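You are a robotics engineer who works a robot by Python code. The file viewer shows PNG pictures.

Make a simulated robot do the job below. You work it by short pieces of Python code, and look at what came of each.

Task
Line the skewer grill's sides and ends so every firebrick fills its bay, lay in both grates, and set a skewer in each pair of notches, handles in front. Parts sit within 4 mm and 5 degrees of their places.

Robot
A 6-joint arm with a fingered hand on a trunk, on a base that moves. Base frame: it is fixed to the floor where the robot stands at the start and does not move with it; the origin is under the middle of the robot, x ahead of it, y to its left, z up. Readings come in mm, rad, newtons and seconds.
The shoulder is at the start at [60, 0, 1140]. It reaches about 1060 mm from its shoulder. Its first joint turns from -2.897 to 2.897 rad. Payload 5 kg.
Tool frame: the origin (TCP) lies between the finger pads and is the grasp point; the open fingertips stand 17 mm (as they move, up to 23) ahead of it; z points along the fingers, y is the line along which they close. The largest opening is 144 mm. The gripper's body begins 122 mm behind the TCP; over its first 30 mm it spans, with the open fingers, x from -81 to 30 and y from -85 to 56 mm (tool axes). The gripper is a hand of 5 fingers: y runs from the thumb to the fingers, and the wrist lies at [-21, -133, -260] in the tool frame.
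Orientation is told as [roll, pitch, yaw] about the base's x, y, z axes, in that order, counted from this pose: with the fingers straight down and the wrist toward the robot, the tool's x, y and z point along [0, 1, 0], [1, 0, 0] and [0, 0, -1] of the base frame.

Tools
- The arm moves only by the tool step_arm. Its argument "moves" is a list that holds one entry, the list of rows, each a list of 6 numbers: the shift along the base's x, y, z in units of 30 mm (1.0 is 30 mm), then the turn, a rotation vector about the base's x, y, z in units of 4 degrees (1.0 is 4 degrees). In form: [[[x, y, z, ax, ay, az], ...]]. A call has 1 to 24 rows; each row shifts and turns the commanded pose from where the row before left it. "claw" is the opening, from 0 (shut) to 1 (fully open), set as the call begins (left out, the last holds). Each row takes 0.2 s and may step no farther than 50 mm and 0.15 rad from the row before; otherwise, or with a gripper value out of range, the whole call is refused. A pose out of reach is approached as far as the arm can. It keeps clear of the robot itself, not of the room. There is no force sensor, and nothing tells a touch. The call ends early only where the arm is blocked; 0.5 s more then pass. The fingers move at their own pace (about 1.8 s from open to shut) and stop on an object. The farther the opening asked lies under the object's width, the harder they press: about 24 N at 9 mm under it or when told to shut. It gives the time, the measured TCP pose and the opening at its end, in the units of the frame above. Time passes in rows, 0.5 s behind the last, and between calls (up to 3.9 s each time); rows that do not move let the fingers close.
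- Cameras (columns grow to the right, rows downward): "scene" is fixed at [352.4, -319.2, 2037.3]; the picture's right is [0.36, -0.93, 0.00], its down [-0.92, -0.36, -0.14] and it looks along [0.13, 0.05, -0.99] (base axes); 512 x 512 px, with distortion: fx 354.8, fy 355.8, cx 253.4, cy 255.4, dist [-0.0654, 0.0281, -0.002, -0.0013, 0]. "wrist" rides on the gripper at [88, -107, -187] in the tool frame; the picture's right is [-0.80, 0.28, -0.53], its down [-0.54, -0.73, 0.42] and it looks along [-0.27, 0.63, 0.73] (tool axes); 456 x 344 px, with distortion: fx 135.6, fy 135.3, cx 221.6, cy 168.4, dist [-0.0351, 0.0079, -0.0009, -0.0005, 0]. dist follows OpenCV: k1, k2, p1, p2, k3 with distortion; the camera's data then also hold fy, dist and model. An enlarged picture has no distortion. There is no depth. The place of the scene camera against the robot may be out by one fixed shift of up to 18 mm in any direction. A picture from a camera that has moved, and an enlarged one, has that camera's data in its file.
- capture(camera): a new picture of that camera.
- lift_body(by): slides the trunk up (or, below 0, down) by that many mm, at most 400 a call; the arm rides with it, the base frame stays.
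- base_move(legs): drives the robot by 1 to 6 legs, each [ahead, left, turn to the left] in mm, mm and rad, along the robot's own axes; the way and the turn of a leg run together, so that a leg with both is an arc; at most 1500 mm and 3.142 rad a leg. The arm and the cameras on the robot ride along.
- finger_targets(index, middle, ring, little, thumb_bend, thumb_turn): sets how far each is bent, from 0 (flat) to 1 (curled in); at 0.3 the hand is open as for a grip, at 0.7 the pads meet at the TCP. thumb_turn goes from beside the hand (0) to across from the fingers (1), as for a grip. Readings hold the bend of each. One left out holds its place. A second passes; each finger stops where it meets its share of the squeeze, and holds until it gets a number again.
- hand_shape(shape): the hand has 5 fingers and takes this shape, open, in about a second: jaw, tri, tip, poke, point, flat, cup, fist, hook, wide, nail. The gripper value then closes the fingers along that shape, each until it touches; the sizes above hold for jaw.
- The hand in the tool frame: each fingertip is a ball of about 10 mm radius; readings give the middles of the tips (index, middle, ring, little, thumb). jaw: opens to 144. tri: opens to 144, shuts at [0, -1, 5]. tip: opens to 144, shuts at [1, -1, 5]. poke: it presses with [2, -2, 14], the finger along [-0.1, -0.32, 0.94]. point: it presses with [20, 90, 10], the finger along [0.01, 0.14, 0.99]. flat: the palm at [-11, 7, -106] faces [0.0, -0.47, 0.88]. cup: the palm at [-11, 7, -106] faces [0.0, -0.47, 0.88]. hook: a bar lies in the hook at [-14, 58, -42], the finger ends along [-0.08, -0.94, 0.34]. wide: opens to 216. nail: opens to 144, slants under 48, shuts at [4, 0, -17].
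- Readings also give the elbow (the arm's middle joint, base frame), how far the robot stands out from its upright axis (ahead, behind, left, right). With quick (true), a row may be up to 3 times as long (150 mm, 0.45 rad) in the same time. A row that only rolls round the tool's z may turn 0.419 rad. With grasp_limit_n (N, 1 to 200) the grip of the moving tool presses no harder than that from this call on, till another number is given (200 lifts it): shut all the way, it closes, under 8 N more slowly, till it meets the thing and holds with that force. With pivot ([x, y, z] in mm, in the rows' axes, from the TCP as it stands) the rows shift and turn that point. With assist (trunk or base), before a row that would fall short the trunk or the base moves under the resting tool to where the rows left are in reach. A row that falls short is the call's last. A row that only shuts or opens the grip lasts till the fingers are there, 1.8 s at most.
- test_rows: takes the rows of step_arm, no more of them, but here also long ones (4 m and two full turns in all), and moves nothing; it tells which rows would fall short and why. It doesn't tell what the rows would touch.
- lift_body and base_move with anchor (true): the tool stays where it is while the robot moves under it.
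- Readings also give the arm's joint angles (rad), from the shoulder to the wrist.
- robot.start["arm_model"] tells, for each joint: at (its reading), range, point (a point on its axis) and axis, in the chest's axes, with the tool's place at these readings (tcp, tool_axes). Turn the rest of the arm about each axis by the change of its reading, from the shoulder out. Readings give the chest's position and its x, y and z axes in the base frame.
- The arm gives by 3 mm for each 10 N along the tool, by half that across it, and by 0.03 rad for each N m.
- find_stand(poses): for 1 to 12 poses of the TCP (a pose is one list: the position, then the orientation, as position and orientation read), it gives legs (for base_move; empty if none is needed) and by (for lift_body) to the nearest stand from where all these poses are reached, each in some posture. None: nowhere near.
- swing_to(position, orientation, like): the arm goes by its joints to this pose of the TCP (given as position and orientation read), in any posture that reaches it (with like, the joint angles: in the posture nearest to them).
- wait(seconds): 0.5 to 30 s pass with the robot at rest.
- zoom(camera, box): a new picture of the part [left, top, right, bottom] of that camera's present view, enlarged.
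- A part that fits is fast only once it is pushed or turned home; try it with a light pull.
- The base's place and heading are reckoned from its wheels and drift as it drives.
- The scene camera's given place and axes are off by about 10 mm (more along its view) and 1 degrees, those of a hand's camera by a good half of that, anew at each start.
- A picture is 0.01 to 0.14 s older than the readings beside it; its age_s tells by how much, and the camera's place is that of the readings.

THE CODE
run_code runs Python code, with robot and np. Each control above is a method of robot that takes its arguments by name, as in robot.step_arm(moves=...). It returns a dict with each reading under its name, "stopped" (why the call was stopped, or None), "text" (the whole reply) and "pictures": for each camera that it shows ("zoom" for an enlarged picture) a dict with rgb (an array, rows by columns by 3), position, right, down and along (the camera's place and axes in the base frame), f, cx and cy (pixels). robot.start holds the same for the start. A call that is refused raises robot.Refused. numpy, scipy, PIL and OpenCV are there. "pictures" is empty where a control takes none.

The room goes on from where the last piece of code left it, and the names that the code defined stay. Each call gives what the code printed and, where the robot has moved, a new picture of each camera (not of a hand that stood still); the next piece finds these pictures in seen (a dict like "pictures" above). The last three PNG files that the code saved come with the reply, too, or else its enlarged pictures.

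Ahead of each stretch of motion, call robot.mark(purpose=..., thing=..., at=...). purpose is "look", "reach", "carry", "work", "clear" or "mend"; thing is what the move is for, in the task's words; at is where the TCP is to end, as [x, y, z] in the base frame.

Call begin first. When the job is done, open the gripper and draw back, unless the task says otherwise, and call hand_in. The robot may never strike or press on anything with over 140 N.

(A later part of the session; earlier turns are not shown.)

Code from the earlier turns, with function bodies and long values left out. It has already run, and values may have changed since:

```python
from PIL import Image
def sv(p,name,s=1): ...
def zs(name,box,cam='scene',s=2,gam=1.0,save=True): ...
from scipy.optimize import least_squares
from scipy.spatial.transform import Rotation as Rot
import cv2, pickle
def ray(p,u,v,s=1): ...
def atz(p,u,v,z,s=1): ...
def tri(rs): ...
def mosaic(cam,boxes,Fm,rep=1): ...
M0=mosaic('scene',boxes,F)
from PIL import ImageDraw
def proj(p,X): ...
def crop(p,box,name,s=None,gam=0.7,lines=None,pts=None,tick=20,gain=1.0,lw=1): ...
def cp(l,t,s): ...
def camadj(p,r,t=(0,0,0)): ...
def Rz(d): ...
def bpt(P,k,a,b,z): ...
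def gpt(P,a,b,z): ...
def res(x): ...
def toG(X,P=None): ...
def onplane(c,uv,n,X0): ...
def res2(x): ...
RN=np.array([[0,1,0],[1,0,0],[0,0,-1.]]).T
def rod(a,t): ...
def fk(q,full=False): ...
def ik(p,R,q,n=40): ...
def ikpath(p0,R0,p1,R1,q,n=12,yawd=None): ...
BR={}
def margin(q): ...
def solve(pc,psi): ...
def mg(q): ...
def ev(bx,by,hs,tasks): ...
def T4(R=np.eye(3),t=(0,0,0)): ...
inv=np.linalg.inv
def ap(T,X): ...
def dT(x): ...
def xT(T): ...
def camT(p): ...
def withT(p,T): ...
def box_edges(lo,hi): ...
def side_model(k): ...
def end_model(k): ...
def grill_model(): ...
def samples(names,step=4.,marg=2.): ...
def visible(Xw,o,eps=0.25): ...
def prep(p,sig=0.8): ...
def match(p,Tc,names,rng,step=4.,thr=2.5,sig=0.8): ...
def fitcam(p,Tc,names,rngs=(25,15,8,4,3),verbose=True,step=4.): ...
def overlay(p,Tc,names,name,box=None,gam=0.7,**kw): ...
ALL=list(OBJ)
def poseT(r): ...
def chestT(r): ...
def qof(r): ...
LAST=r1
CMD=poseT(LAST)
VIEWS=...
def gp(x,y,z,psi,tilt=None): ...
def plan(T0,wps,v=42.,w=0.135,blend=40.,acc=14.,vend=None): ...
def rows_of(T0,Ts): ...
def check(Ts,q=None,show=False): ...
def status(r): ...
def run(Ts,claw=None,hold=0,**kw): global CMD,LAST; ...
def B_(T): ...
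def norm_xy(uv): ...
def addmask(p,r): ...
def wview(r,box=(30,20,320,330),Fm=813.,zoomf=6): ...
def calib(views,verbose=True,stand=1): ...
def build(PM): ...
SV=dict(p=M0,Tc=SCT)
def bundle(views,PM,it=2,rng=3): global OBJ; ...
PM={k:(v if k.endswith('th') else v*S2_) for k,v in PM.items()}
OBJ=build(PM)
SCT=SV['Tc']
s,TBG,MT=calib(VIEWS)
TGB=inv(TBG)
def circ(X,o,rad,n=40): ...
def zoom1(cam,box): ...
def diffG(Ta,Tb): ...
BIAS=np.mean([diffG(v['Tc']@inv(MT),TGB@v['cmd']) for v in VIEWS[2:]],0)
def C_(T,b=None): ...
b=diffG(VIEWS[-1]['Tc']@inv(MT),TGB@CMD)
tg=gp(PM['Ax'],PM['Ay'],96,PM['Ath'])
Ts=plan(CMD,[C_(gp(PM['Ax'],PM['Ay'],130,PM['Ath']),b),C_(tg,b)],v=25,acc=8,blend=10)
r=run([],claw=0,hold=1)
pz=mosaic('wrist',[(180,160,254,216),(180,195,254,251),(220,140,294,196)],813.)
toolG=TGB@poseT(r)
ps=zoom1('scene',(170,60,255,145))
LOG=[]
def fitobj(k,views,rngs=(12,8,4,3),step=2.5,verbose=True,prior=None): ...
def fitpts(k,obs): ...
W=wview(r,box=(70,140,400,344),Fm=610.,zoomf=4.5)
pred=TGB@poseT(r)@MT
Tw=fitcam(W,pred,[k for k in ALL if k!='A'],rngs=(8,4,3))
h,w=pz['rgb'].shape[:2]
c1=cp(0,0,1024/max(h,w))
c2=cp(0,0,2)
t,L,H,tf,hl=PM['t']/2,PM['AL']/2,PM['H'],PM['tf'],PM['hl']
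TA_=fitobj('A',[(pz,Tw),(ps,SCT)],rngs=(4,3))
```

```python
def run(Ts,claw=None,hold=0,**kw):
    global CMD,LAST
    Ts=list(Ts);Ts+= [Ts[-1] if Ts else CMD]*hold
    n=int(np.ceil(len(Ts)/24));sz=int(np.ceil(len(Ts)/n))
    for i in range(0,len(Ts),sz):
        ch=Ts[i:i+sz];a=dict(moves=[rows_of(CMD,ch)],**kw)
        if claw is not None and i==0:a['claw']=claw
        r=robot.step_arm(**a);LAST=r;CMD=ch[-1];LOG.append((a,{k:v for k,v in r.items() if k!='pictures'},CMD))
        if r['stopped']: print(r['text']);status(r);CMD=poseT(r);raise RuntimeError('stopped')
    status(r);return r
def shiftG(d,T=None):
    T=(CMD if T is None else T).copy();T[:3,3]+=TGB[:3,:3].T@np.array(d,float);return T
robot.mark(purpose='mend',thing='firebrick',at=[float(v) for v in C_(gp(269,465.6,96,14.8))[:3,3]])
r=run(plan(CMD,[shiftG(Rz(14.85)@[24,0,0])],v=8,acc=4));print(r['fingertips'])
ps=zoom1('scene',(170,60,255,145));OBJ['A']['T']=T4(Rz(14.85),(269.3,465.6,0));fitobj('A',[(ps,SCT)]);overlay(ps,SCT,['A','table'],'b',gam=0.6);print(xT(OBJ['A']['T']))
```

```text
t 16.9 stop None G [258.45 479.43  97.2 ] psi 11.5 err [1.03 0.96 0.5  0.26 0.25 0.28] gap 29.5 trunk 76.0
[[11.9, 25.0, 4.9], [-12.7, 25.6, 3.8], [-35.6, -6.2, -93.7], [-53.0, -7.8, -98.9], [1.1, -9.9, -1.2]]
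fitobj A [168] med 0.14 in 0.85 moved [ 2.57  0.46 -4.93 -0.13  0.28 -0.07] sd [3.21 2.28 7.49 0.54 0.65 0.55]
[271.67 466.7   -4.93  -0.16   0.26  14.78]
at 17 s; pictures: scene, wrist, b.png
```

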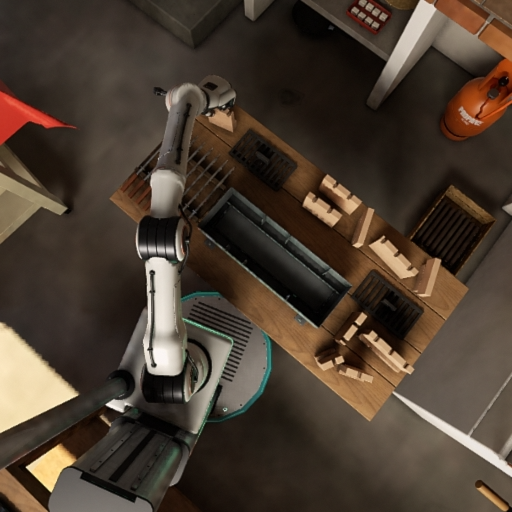

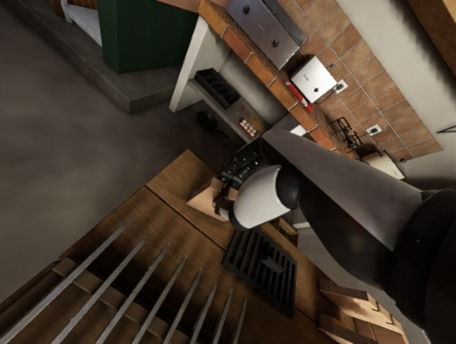

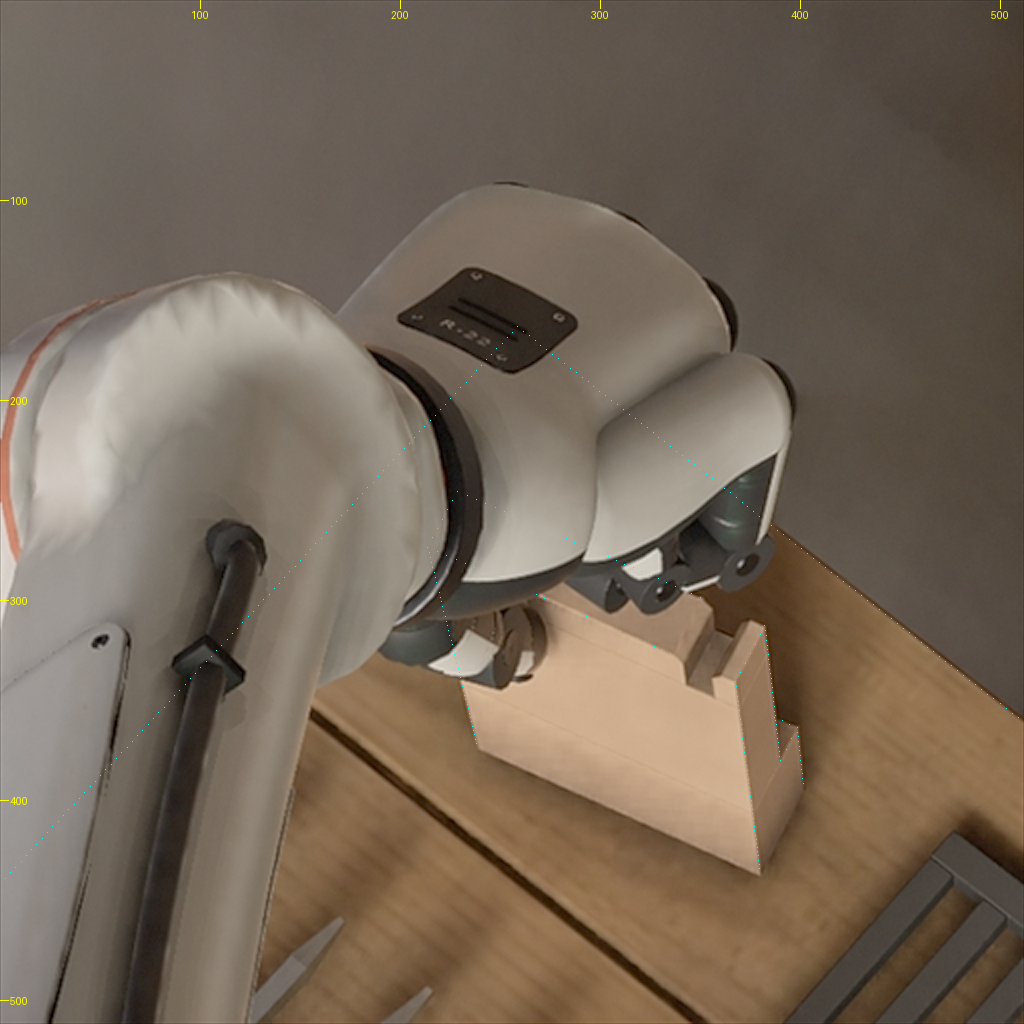

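```python
def fitflat(k,views,rngs=(12,6,3),verbose=True,step=2.5):
    T0=OBJ[k]['T'].copy();E=lambda x:T4(Rz(x[2]),(x[0],x[1],0))
    for rng in rngs:
        ms=[match(p,Tc,[k],rng,step=step,sig=1.5 if rng>10 else 0.8) for p,Tc in views];T=OBJ[k]['T']
        f=lambda x:np.concatenate([((proj(withT({a:p[a] for a in('f','cx','cy')},Tc),ap(T@E(x),m['Xl']))-m['uv'])*m['n']).sum(1) for (p,Tc),m in zip(views,ms) if len(m['Xl'])]+[x/30])
        so=least_squares(f,np.zeros(3),loss='cauchy',f_scale=max(0.5,rng/6));OBJ[k]['T']=T@E(so.x)
    if verbose: print('fitflat',k,[len(m['Xl']) for m in ms],'med',np.median(np.abs(so.fun)).round(2),'in',(np.abs(so.fun)<1).mean().round(2),'moved',xT(inv(T0)@OBJ[k]['T'])[[0,1,5]],'at',xT(OBJ[k]['T']))
    return OBJ[k]['T']
OBJ['A']['T']=T4(Rz(14.8),(269.3,465.6,0));TA_=fitflat('A',[(ps,SCT)],rngs=(4,3));a=xT(TA_)
r=run([],claw=0.36,hold=2)
r=run(plan(CMD,[C_(gp(a[0],a[1],96,a[5]),b)],v=10,acc=6));print(r['fingertips'])
ps=zoom1('scene',(170,60,255,145));fitflat('A',[(ps,SCT)]);overlay(ps,SCT,['A','table'],'b',gam=0.6)
```

```text
fitflat A [223] med 0.16 in 0.86 moved [ 0.92 -0.75 -0.27] at [270.38 465.11   0.     0.     0.    14.53]
t 18.8 stop None G [259.08 479.12  96.3 ] psi 11.4 err [ 1.53  0.46 -0.4  -0.02  0.28  0.16] gap 53.3 trunk 76.0
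t 20.4 stop None G [266.43 464.92  96.61] psi 14.4 err [ 0.35  1.57 -0.08 -0.06 -0.18  0.04] gap 50.8 trunk 76.0
[[12.6, 36.1, 4.9], [-11.7, 35.9, 6.6], [-36.4, -10.1, -78.1], [-50.9, -11.9, -88.6], [-0.5, -37.4, 5.5]]
fitflat A [185] med 0.18 in 0.86 moved [0.03 0.05 0.1 ] at [270.4  465.17   0.     0.     0.    14.63]
at 20 s; pictures: scene, wrist, b.png
```

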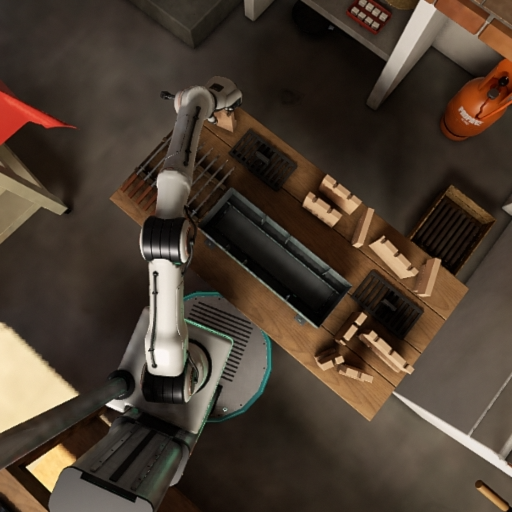

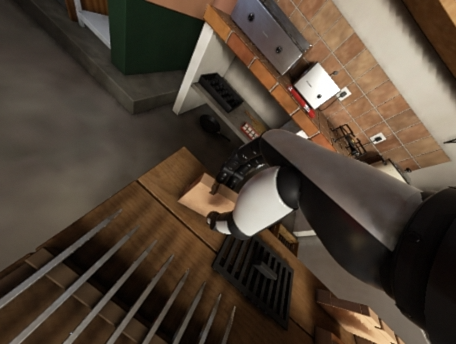

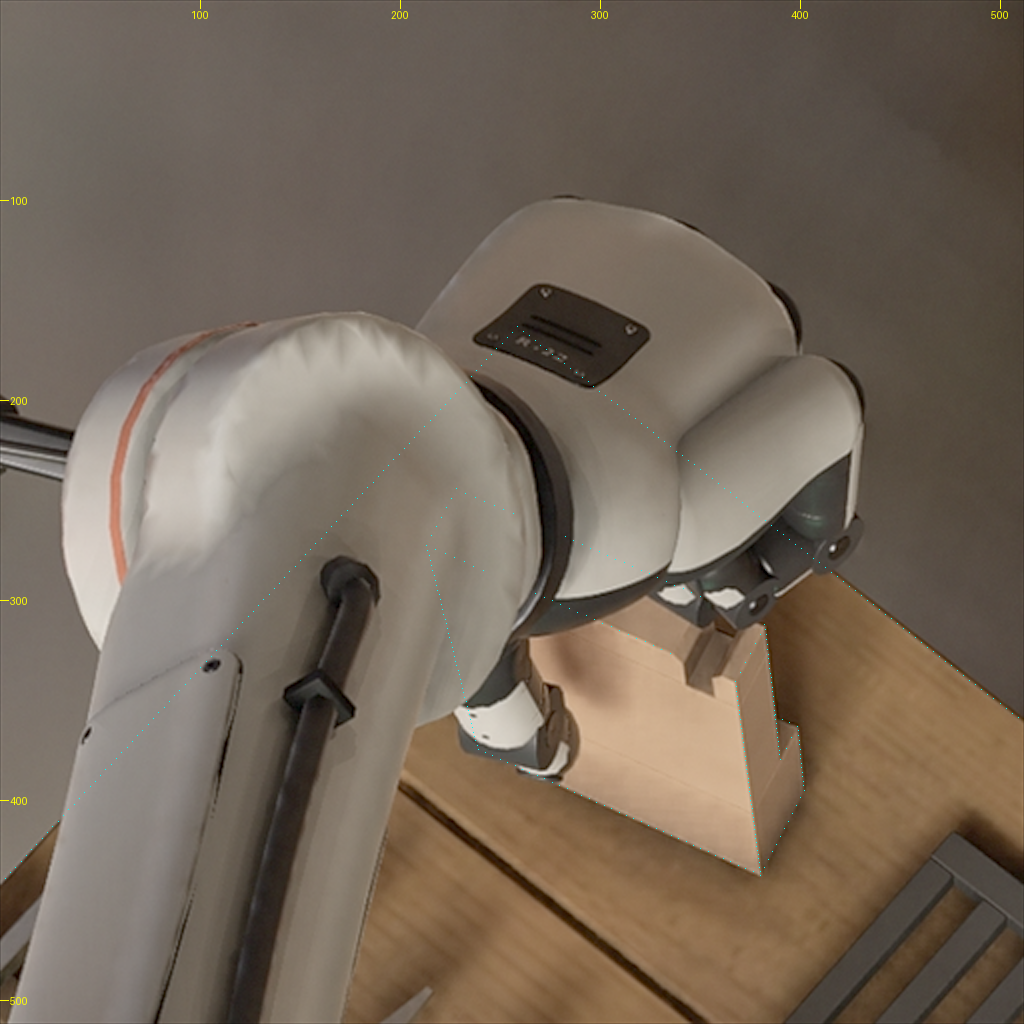

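```python
def locate(r,box=(70,140,400,344),skip=(),add=True,zoomf=4.5,name='a',rngs=(10,6,3,2)):
    W=wview(r,box=box,Fm=135.6*zoomf,zoomf=zoomf);pred=TGB@poseT(r)@MT
    names=[k for k in OBJ if k not in skip]
    Tw=fitcam(W,pred,names,rngs=rngs);tool=Tw@inv(MT)
    print('tool',tool[:3,3],'cam-read',diffG(tool,TGB@poseT(r)),'cam-cmd',diffG(tool,TGB@CMD))
    if name: overlay(W,Tw,list(OBJ),name)
    if add: VIEWS.append(dict(p=W if add=='keep' else None,Tc=Tw,Tb=camT(W),tcp=poseT(r),cmd=CMD,stand=STAND,r={k:v for k,v in r.items() if k!='pictures'}))
    return W,Tw,tool
STAND=1
W,Tw,tool=locate(r)
print('brick in tool',xT(inv(tool)@OBJ['A']['T']@T4(RN.T)))
```

```text
fitcam n 473 med 0.21 in 0.89
tool [266.68 463.08  97.66] cam-read [ 0.25 -1.85  1.06  0.18  0.21  0.13] cam-cmd [ 0.08 -0.25  0.97  0.18  0.02  0.17]
brick in tool [ 0.76  3.45 97.69  0.4  -0.19 -0.07]
at 20 s; pictures: a.png
```

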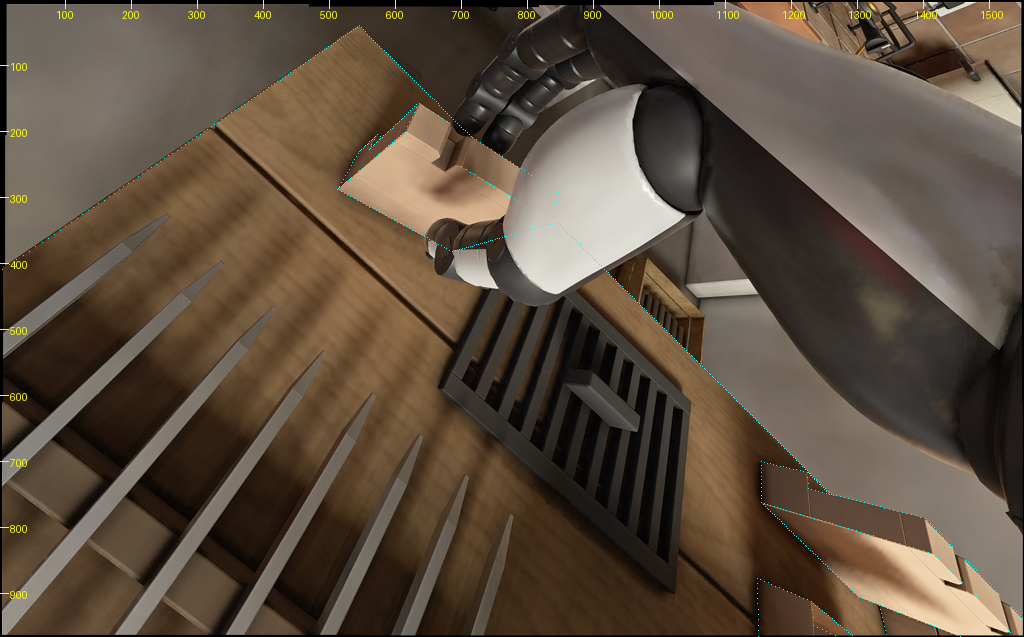

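```python
robot.mark(purpose='carry',thing='firebrick',at=[float(v) for v in C_(gp(76,53,128,180))[:3,3]])
r=run([],claw=0,hold=1);print(r['fingertips'],r['bend'])
def inhand(k,r,Tc,ps=None,rngs=(12,8,4,3),name='a',box=[(176,165,250,221),(176,195,250,251)]):
    pz=mosaic('wrist',box,813.,rep=1);addmask(pz,r)
    T=fitobj(k,[(pz,Tc)]+([(ps,SCT)] if ps else []),rngs=rngs);H=inv(Tc@inv(MT))@T
    if name: overlay(pz,Tc,list(OBJ),name,gam=0.6)
    return T,H
T,H=inhand('A',r,TGB@CMD@MT);print(xT(H@T4(RN.T)))
```

```text
t 23.3 stop None G [266.69 463.53  94.91] psi 14.5 err [ 0.15  0.17 -1.78 -0.06 -0.18  0.15] gap 18.2 trunk 76.0
[[12.9, 19.7, 5.4], [-13.1, 18.7, 5.3], [-34.6, -8.2, -92.2], [-52.3, -8.4, -100.1], [-0.5, -16.0, 3.1]] [0.65, 0.65, 1.0, 1.0, 0.66, 1.0]
fitobj A [171] med 0.07 in 0.88 moved [-1.02 -0.29  1.23 -0.09  0.07 -0.91] sd [0.55 0.26 1.55 0.12 0.22 0.18]
[ 0.53  2.49 95.48  0.45 -0.1   0.68]
at 23 s; pictures: scene, wrist, a.png
```

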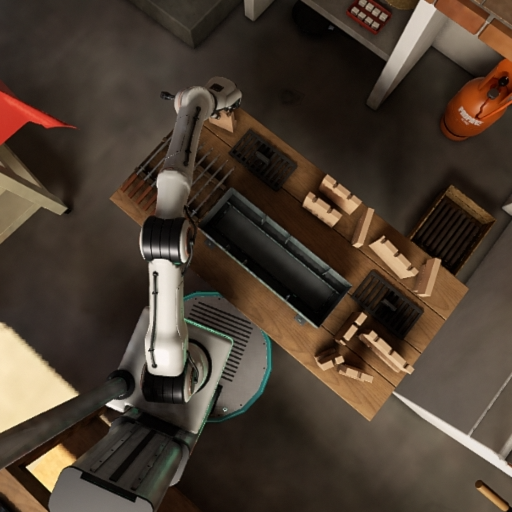

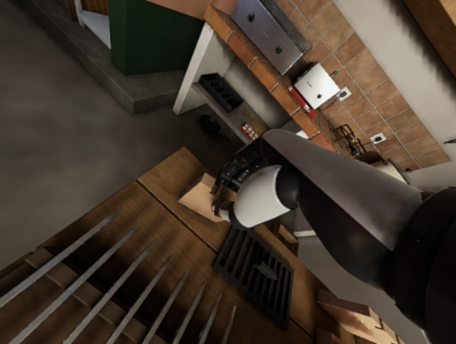

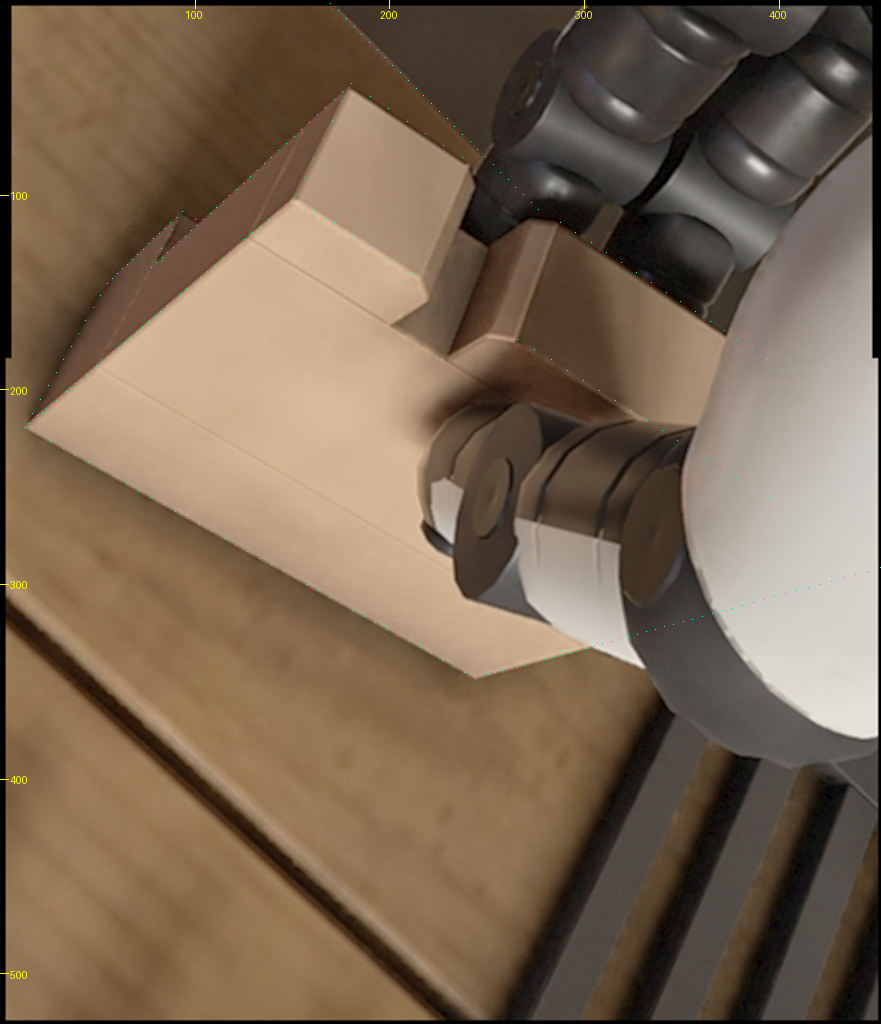

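```python
HA=H
def rect(p,Tc,O,U,V,ur,vr,res,name=None,gam=0.6,gain=1.3,tick=10):
    """image of the plane O+u*U+v*V ; u to the right, v upward"""
    us=np.arange(ur[0],ur[1],res*np.sign(ur[1]-ur[0]));vs=np.arange(vr[1],vr[0],-res*np.sign(vr[1]-vr[0]));uu,vv=np.meshgrid(us,vs)
    X=np.array(O,float)+uu[...,None]*np.array(U,float)+vv[...,None]*np.array(V,float);q=proj(withT({a:p[a] for a in('f','cx','cy')},Tc),X.reshape(-1,3)).reshape(*uu.shape,2).astype(np.float32)
    im=cv2.remap(np.array(p['rgb'],np.float32),q[...,0],q[...,1],cv2.INTER_CUBIC);raw=im
    im=Image.fromarray(((im.clip(0,255)/255*gain).clip(0,1)**gam*255).astype(np.uint8));d=ImageDraw.Draw(im)
    if tick:
        for u in range(int(np.ceil(min(ur)/tick))*tick,int(max(ur))+1,tick): x=abs(u-us[0])/res;d.line([(x,0),(x,7)],fill='yellow');d.text((x-8,8),str(u),fill='yellow')
        for v in range(int(np.ceil(min(vr)/tick))*tick,int(max(vr))+1,tick): y=abs(v-vs[0])/res;d.line([(0,y),(7,y)],fill='yellow');d.text((9,y-5),str(v),fill='yellow')
    if name: im.save(name+'.png')
    return im,raw,us,vs
def grid(ims,name,cols):
    w=max(i.width for i in ims);h=max(i.height for i in ims);o=Image.new('RGB',(w*cols,h*int(np.ceil(len(ims)/cols))))
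    for j,i in enumerate(ims): o.paste(i,(w*(j%cols),h*(j//cols)))
    o.save(name+'.png')
V2=VIEWS[2];V1=VIEWS[1];VV=[(M0,SCT),(V2['p'],V2['Tc']),(V1['p'],V1['Tc'])]
print({k:round(PM[k],2) for k in('gL','gW','gtop','gbot','H','t','tf','hl','He','te','hs','Le','Lf')})
# divider front edges: plane x'=+66.5, u = y', v = z
grid([rect(p,Tc,(66.5,0,0),(0,1,0),(0,0,1),(y+15,y-15),(20,115),0.2)[0] for p,Tc in VV for y in(105,0,-165)],'a',9)
grid([rect(p,Tc,(0,0,102),(0,1,0),(1,0,0),(y+15,y-15),(55,95),0.125)[0] for p,Tc in VV for y in(105,0,-165)],'b',3)
grid([rect(p,Tc,(0,0,102),(0,1,0),(1,0,0),(y+15,y-15),(-95,-55),0.125)[0] for p,Tc in VV for y in(135,60,-120)],'c',3)
```

```text
{'gL': np.float64(509.03), 'gW': np.float64(174.33), 'gtop': np.float64(102.98), 'gbot': np.float64(28.39), 'H': np.float64(114.01), 't': np.float64(19.52), 'tf': np.float64(31.6), 'hl': np.float64(38.79), 'He': np.float64(99.86), 'te': np.float64(19.99), 'hs': np.float64(41.61), 'Le': np.float64(125.42), 'Lf': np.float64(94.31)}
at 23 s; pictures: a.png, b.png, c.png
```

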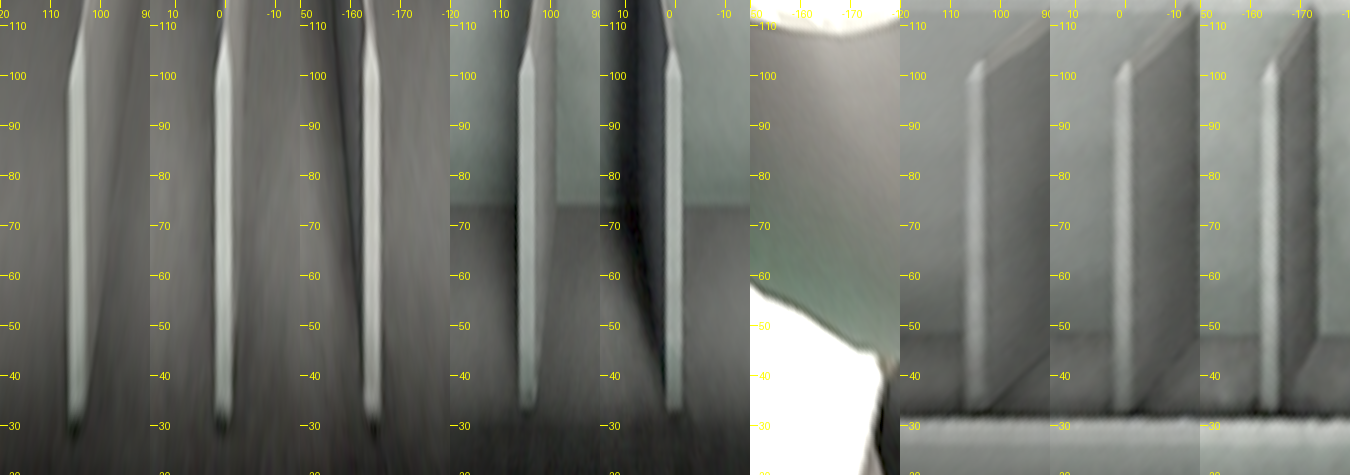

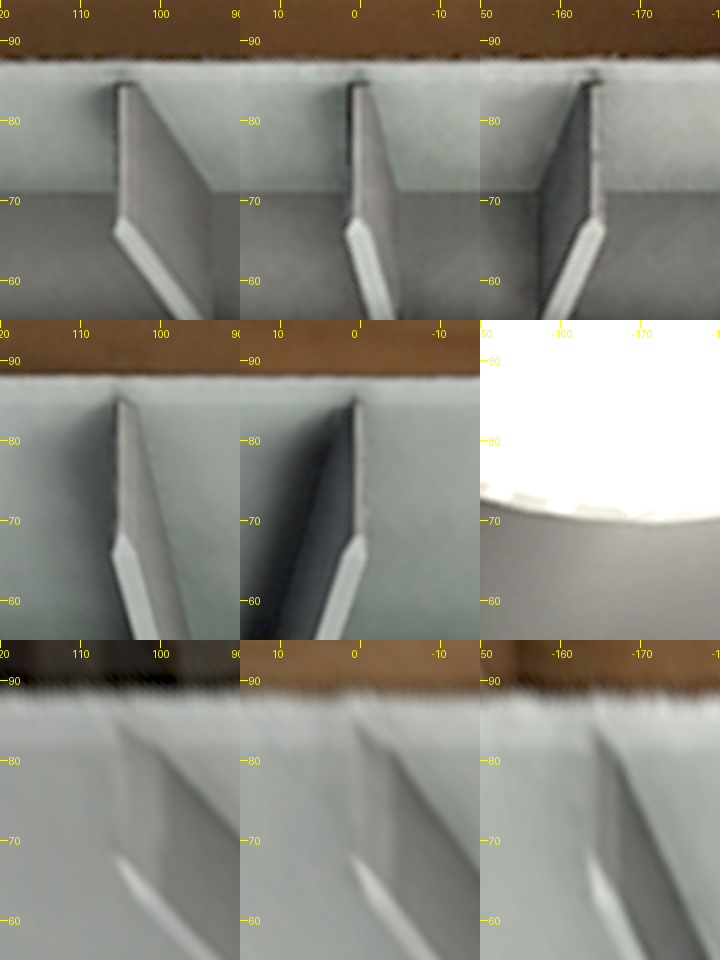

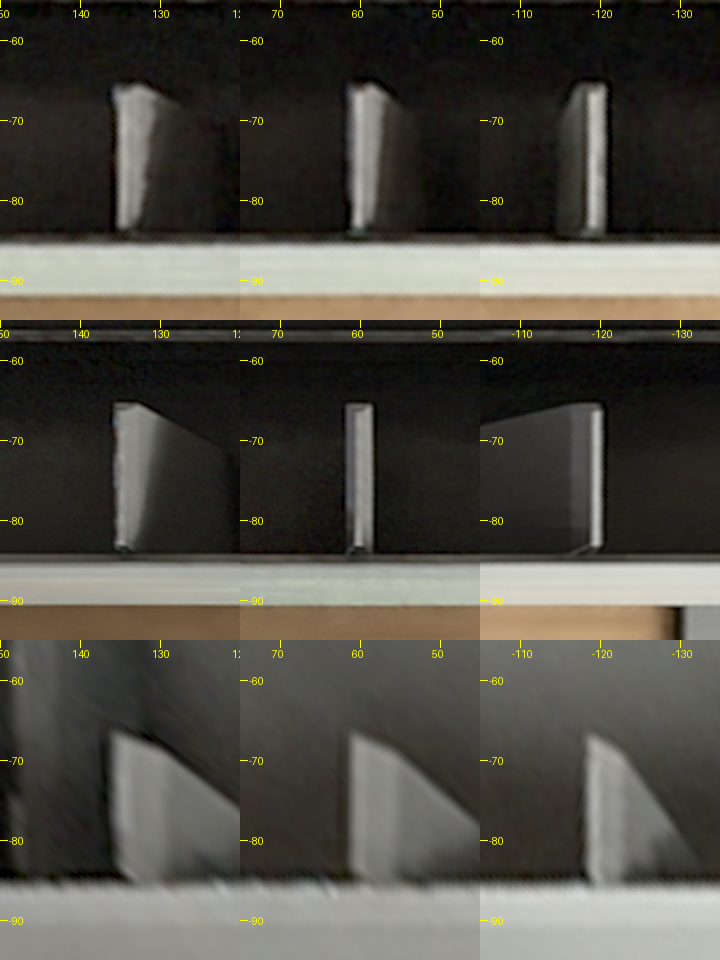

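```python
grid([rect(p,Tc,(0,252.4,0),(1,0,0),(0,0,1),(35,95),(20,112),0.16)[0] for p,Tc in VV],'a',3)
grid([rect(p,Tc,(0,0,43),(0,1,0),(1,0,0),(y+25,y-25),(x-20,x+20),0.2,gam=0.5,gain=1.6)[0] for p,Tc in VV for y,x in((235,55),(-235,55),(235,-55),(-235,-55))],'b',4)
grid([rect(p,Tc,(0,0,103),(0,1,0),(1,0,0),(y+12,y-12),(x-12,x+12),0.1,gam=0.7,gain=1.2,tick=5)[0] for p,Tc in VV for y,x in((252,84),(-252,84),(252,-84),(-252,-84))],'c',4)
```

```text
at 23 s; pictures: a.png, b.png, c.png
```

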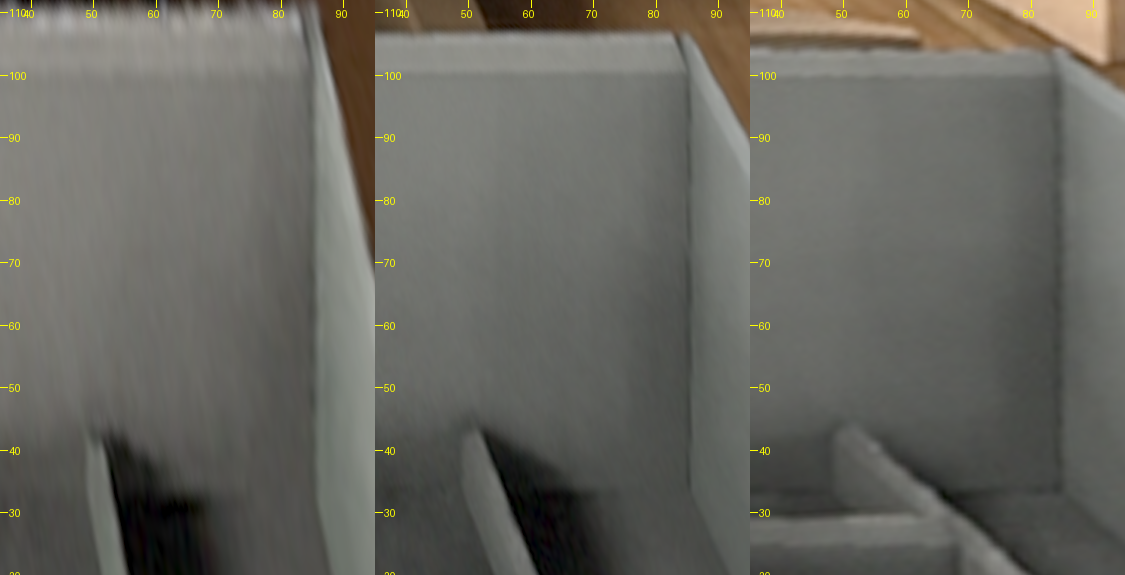

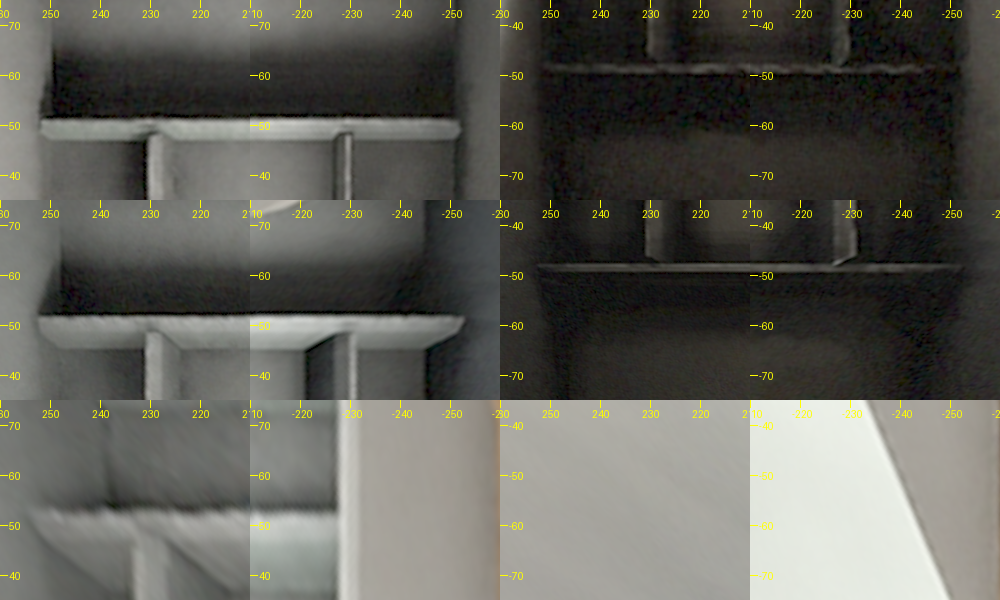

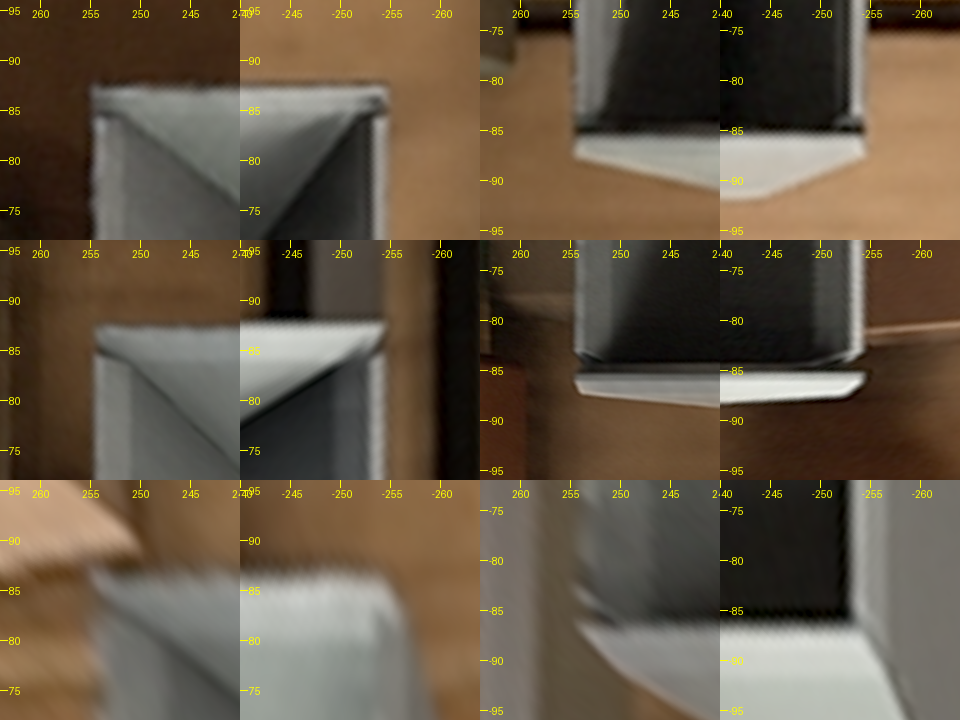

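```python
_build=build
def build(PM):
    O=_build(PM)
    W,L,zs_,zp,zb,zf=PM['gW']/2,PM['gL']/2,PM['gsh'],PM['gtop'],PM['gbot'],PM['gfl'];w=3.;E=[];B=[((-W,-L,zb),(W,L,zf))]
    for s in(1,-1):
        for o,z in((0,zb),(0,zs_),(w/2,zp),(w,zf)):
            E.append(((s*(W-o),-L+w,z),(s*(W-o),L-w,z)));E.append(((-W+w,s*(L-o),z),(W-w,s*(L-o),z)))
        for u in(1,-1): E.append(((s*W,u*L,zb),(s*W,u*L,zs_)));E.append(((s*(W-w),u*(L-w),zf),(s*(W-w),u*(L-w),zs_)))
        for h,z in((1.5,zs_),(1.1,zs_+1.5),(0.7,zs_+3),(0.4,zp)):
            B.append(((s*(W-1.5)-h,-L,zb),(s*(W-1.5)+h,L,z)));B.append(((-W,s*(L-1.5)-h,zb),(W,s*(L-1.5)+h,z)))
        E.append(((s*PM['rail'],-L+w,PM['rz']),(s*PM['rail'],L-w,PM['rz'])));B.append(((s*PM['rail']-1.5,-L,zb),(s*PM['rail']+1.5,L,PM['rz']-3)))
        for i in range(3):
            y=PM[('db' if s>0 else 'df')+str(i)];x=s*PM['dx']
            for d in(-1.5,1.5): E.append(((x,y+d,zf+3),(x,y+d,zs_)))
            E.append(((x,y,zp),(s*(W-w),y,zp)));B.append(((min(x,s*W),y-1.5,zb),(max(x,s*W),y+1.5,zs_)))
    O['grill']=dict(E=E,B=B,T=np.eye(4));return O
A_now=OBJ['A']['T'].copy()
PM.update(gW=175.4,gL=511.,gsh=100.,gtop=104.,gbot=30.,gfl=33.3,rail=50.,rz=44.3,dx=66.2,db0=104.5,db1=0.,db2=-164.5,df0=134.4,df1=59.9,df2=-119.6)
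sh=np.array([0.5,0.2,0])
for k in BR: PM[k+'x']-=sh[0];PM[k+'y']-=sh[1]
for k in('tx0','tx1'):PM[k]-=sh[0]
for k in('ty0','ty1'):PM[k]-=sh[1]
for v in VIEWS+[SV]: v['Tc'][:3,3]-=sh
def bundle(views,PM,it=2,rng=2):
    global OBJ
    ks=list(PM)
    for _ in range(it):
        OBJ=build(PM);ms=[]
        for v in views:
            m=match(v['p'],v['Tc'],ALL,rng,step=4.)
            m['fr']=np.array([np.linalg.norm(x-np.array(OBJ[k]['E'][j][0]))/np.linalg.norm(np.subtract(*OBJ[k]['E'][j])) for (k,j),x in zip(m['I'],m['Xl'])])
            off={};n=0
            for k in ALL: off[k]=n;n+=len(OBJ[k]['E'])
            m['ei']=np.array([off[k]+j for k,j in m['I']]);ms.append(m)
        def f(x):
            Q=dict(PM);Q.update(zip(ks,x));O=build(Q);EE=np.concatenate([ap(O[k]['T'],np.array(O[k]['E'],float)) for k in ALL]);out=[]
            for i,(v,m) in enumerate(zip(views,ms)):
                X=EE[m['ei'],0]*(1-m['fr'][:,None])+EE[m['ei'],1]*m['fr'][:,None];c={a:v['p'][a] for a in('f','cx','cy')}
                out.append(((proj(withT(c,v['Tc']@dT(x[len(ks)+6*i:len(ks)+6*i+6])),X)-m['uv'])*m['n']).sum(1))
            out.append([(Q['Ay']-Q['Fy']-PM['Ay']+PM['Fy'])*20]);out.append((x[:len(ks)]-[PM[k] for k in ks])*0.2);return np.concatenate(out)
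        so=least_squares(f,np.r_[[PM[k] for k in ks],np.zeros(6*len(views))],loss='cauchy',f_scale=0.4,max_nfev=25)
        PM=dict(PM);PM.update(zip(ks,so.x))
        for i,v in enumerate(views): v['Tc']=v['Tc']@dT(so.x[len(ks)+6*i:len(ks)+6*i+6])
        print('BA',len(so.fun),np.median(np.abs(so.fun)).round(3))
    OBJ=build(PM);return PM
PM=bundle(VIEWS[:4]+[SV],PM,it=3);SCT=SV['Tc'];print({k:round(float(v),2) for k,v in PM.items()})
s,TBG,MT=calib(VIEWS);TGB=inv(TBG)
overlay(V2['p'],V2['Tc'],ALL,'a',box=(400,650,1200,1450),gain=1.3)
```

```text
BA 11752 0.222
BA 11777 0.221
BA 11776 0.22
{'H': 113.74, 't': 19.48, 'tf': 31.55, 'hl': 38.94, 'He': 99.58, 'te': 20.02, 'hs': 41.42, 'Lf': 94.4, 'gL': 511.05, 'gW': 175.8, 'gtop': 102.59, 'gbot': 28.73, 'Le': 125.4, 'gfl': 33.17, 'tx0': -208.47, 'tx1': 365.68, 'ty0': -597.98, 'ty1': 596.82, 'Ax': 237.68, 'Ay': 473.51, 'Ath': 11.38, 'Bx': 230.58, 'By': -22.64, 'Bth': 2.8, 'Cx': 311.54, 'Cy': -36.63, 'Cth': -0.18, 'Dx': 257.06, 'Dy': -309.23, 'Dth': -7.4, 'Ex': -18.42, 'Ey': -337.38, 'Eth': -89.82, 'Fx': 0.38, 'Fy': -473.01, 'Fth': 176.95, 'Gx': -141.28, 'Gy': -352.63, 'Gth': 62.92, 'Hx': -117.58, 'Hy': -439.12, 'Hth': 201.11, 'Ix': 269.63, 'Iy': -169.32, 'Ith': -70.37, 'Jx': 278.37, 'Jy': -439.62, 'Jth': -70.78, 'AL': 99.77, 'BL': 130.12, 'CL': 145.18, 'DL': 160.05, 'EL': 114.98, 'FL': 175.19, 'GL': 70.15, 'HL': 85.25, 'gsh': 98.98, 'rail': 50.22, 'rz': 44.3, 'dx': 65.95, 'db0': 104.43, 'db1': -0.04, 'db2': -164.59, 'df0': 134.41, 'df1': 60.09, 'df2': -119.42}
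scale 1.0010+-0.0009 TBG [ 529.45 -321.41  782.1     0.01    0.02  -18.75] [3.67 3.75 3.9  0.08 0.1  0.06] 
mount [-0.2  -0.65 -2.73  0.11 -0.07 -0.05] [3.76 3.7  3.74 0.08 0.12 0.09] [-0.49  1.05  0.19]
[[-0.31  1.23  0.01 -0.15 -0.08  0.05  0.21 -1.18  0.34 -0.03 -0.01  0.01]
 [ 0.08  0.05  0.39 -0.05  0.   -0.01 -0.44 -0.18 -0.37 -0.14 -0.08  0.05]
 [-0.17  0.13 -0.97 -0.   -0.1   0.05  1.01 -0.47 -0.11 -0.02 -0.09  0.03]
 [-0.21  1.46  1.32  0.08  0.03 -0.09  1.02 -0.65  0.24  0.09 -0.03  0.01]
 [-1.3   0.66 -1.01  0.14  0.17 -0.1   0.22 -1.15 -0.03  0.08  0.2  -0.03]] [  1.68  -9.63 -24.11]
at 23 s; pictures: a.png
```

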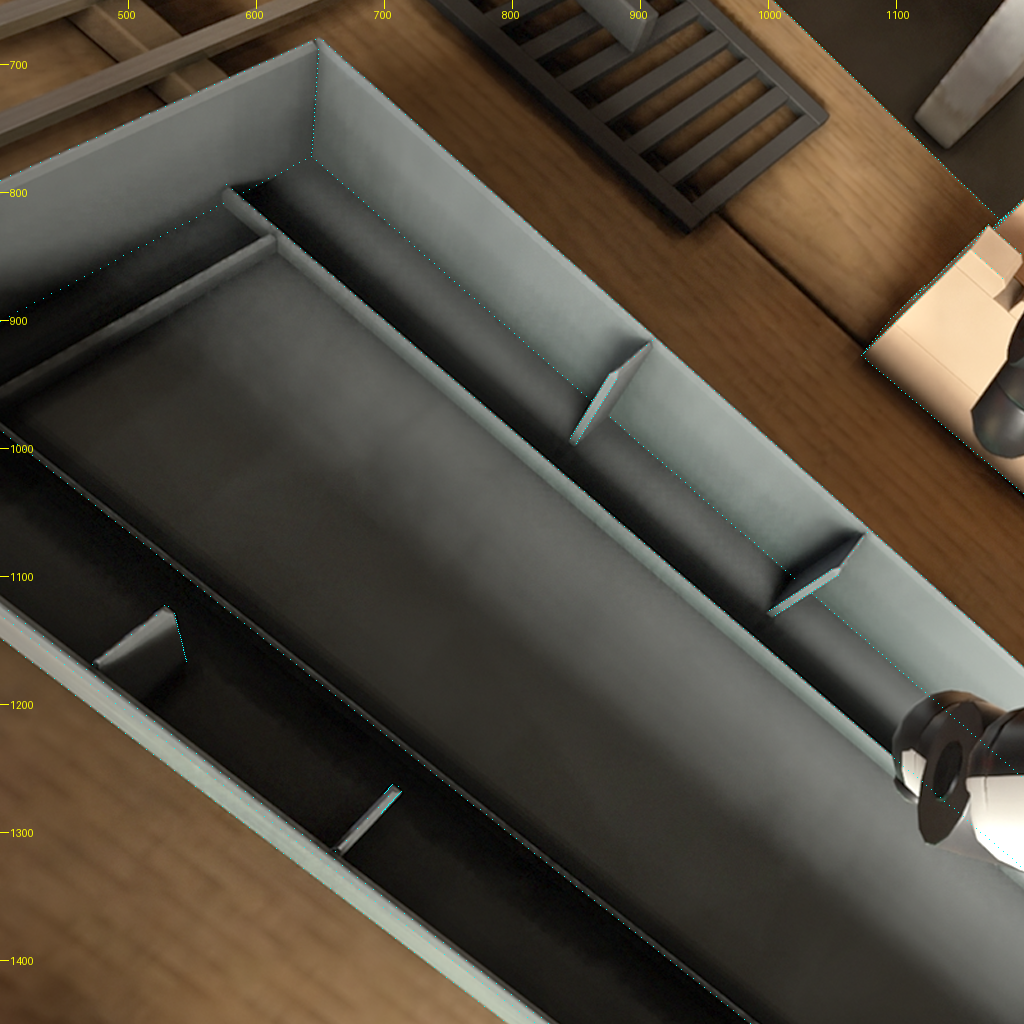

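```python
XB=74.35;ZF=33.2
GOAL={k:T4(Rz(180),(XB,y,ZF)) for k,y in dict(C=179.2,A=52.2,D=-82.3,H=-209.3).items()}
GOAL.update({k:T4(Rz(0),(-XB,y,ZF)) for k,y in dict(E=194.2,G=97.25,F=-29.67,B=-186.7).items()})
def up(T,dz,dx=0,dy=0):
    T=T.copy();T[:3,3]+=[dx,dy,dz];return T
BIAS=np.array([1.0,0.5,0.3,0,0,0])
cur=TGB@CMD;print(cur[:3,3])
hov=up(GOAL['A'],80)@inv(HA);print(xT(hov))
Ts=plan(CMD,[shiftG((0,0,55)),C_(gp(190,350,225,-25)),C_(gp(100,150,228,-120)),C_(up(hov,12)),C_(hov)],v=36,w=0.135,acc=9,blend=35);check(Ts)
r=run(Ts);print(r['fingertips'])
OBJ['A']['T']=TGB@poseT(r)@HA
W,Tw,tool=locate(r,box=(70,90,330,330),skip=['A'],name='b')
OBJ['A']['T']=tool@HA
ps=zoom1('scene',(222,172,307,257))
T,H=inhand('A',r,Tw);print(xT(H@T4(RN.T)));print('to goal',diffG(T,GOAL['A']));overlay(ps,SCT,list(OBJ),'c')
```

```text
[266.31 463.08  96.94]
[  77.59   52.93  208.66  127.75 -126.25   -0.39]
rows 31 ikerr 0.0001 elbow 0.95..1.30 J5 -1.19..-0.57 J6 0.70..2.47 J7 0.43..2.35 maxstep 0.17
t 31.3 stop None G [ 76.47  53.38 208.03] psi -178.9 err [ 0.19  0.94 -0.33 -0.17 -0.09  0.46] gap 17.1 trunk 76.0
[[11.8, 19.1, 5.0], [-11.8, 19.2, 5.2], [-36.3, -7.0, -92.3], [-53.1, -7.4, -100.7], [-0.1, -16.2, 3.9]]
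fitcam n 944 med 0.51 in 0.86
tool [ 80.92  56.32 207.77] cam-read [ 4.45  2.94 -0.26 -0.31  0.31  0.07] cam-cmd [ 4.33  3.89 -0.59 -0.45  0.17  0.53]
fitobj A [167] med 0.19 in 0.93 moved [-2.63  0.2   0.43  0.07  0.72  1.21] sd [0.6  0.29 1.66 0.14 0.26 0.2 ]
[ 0.76 -0.13 95.03  1.17 -0.03 -0.53]
to goal [ 5.69  2.44 79.55 -0.51 -0.54  1.74]
at 31 s; pictures: scene, wrist, b.png, a.png, c.png
```

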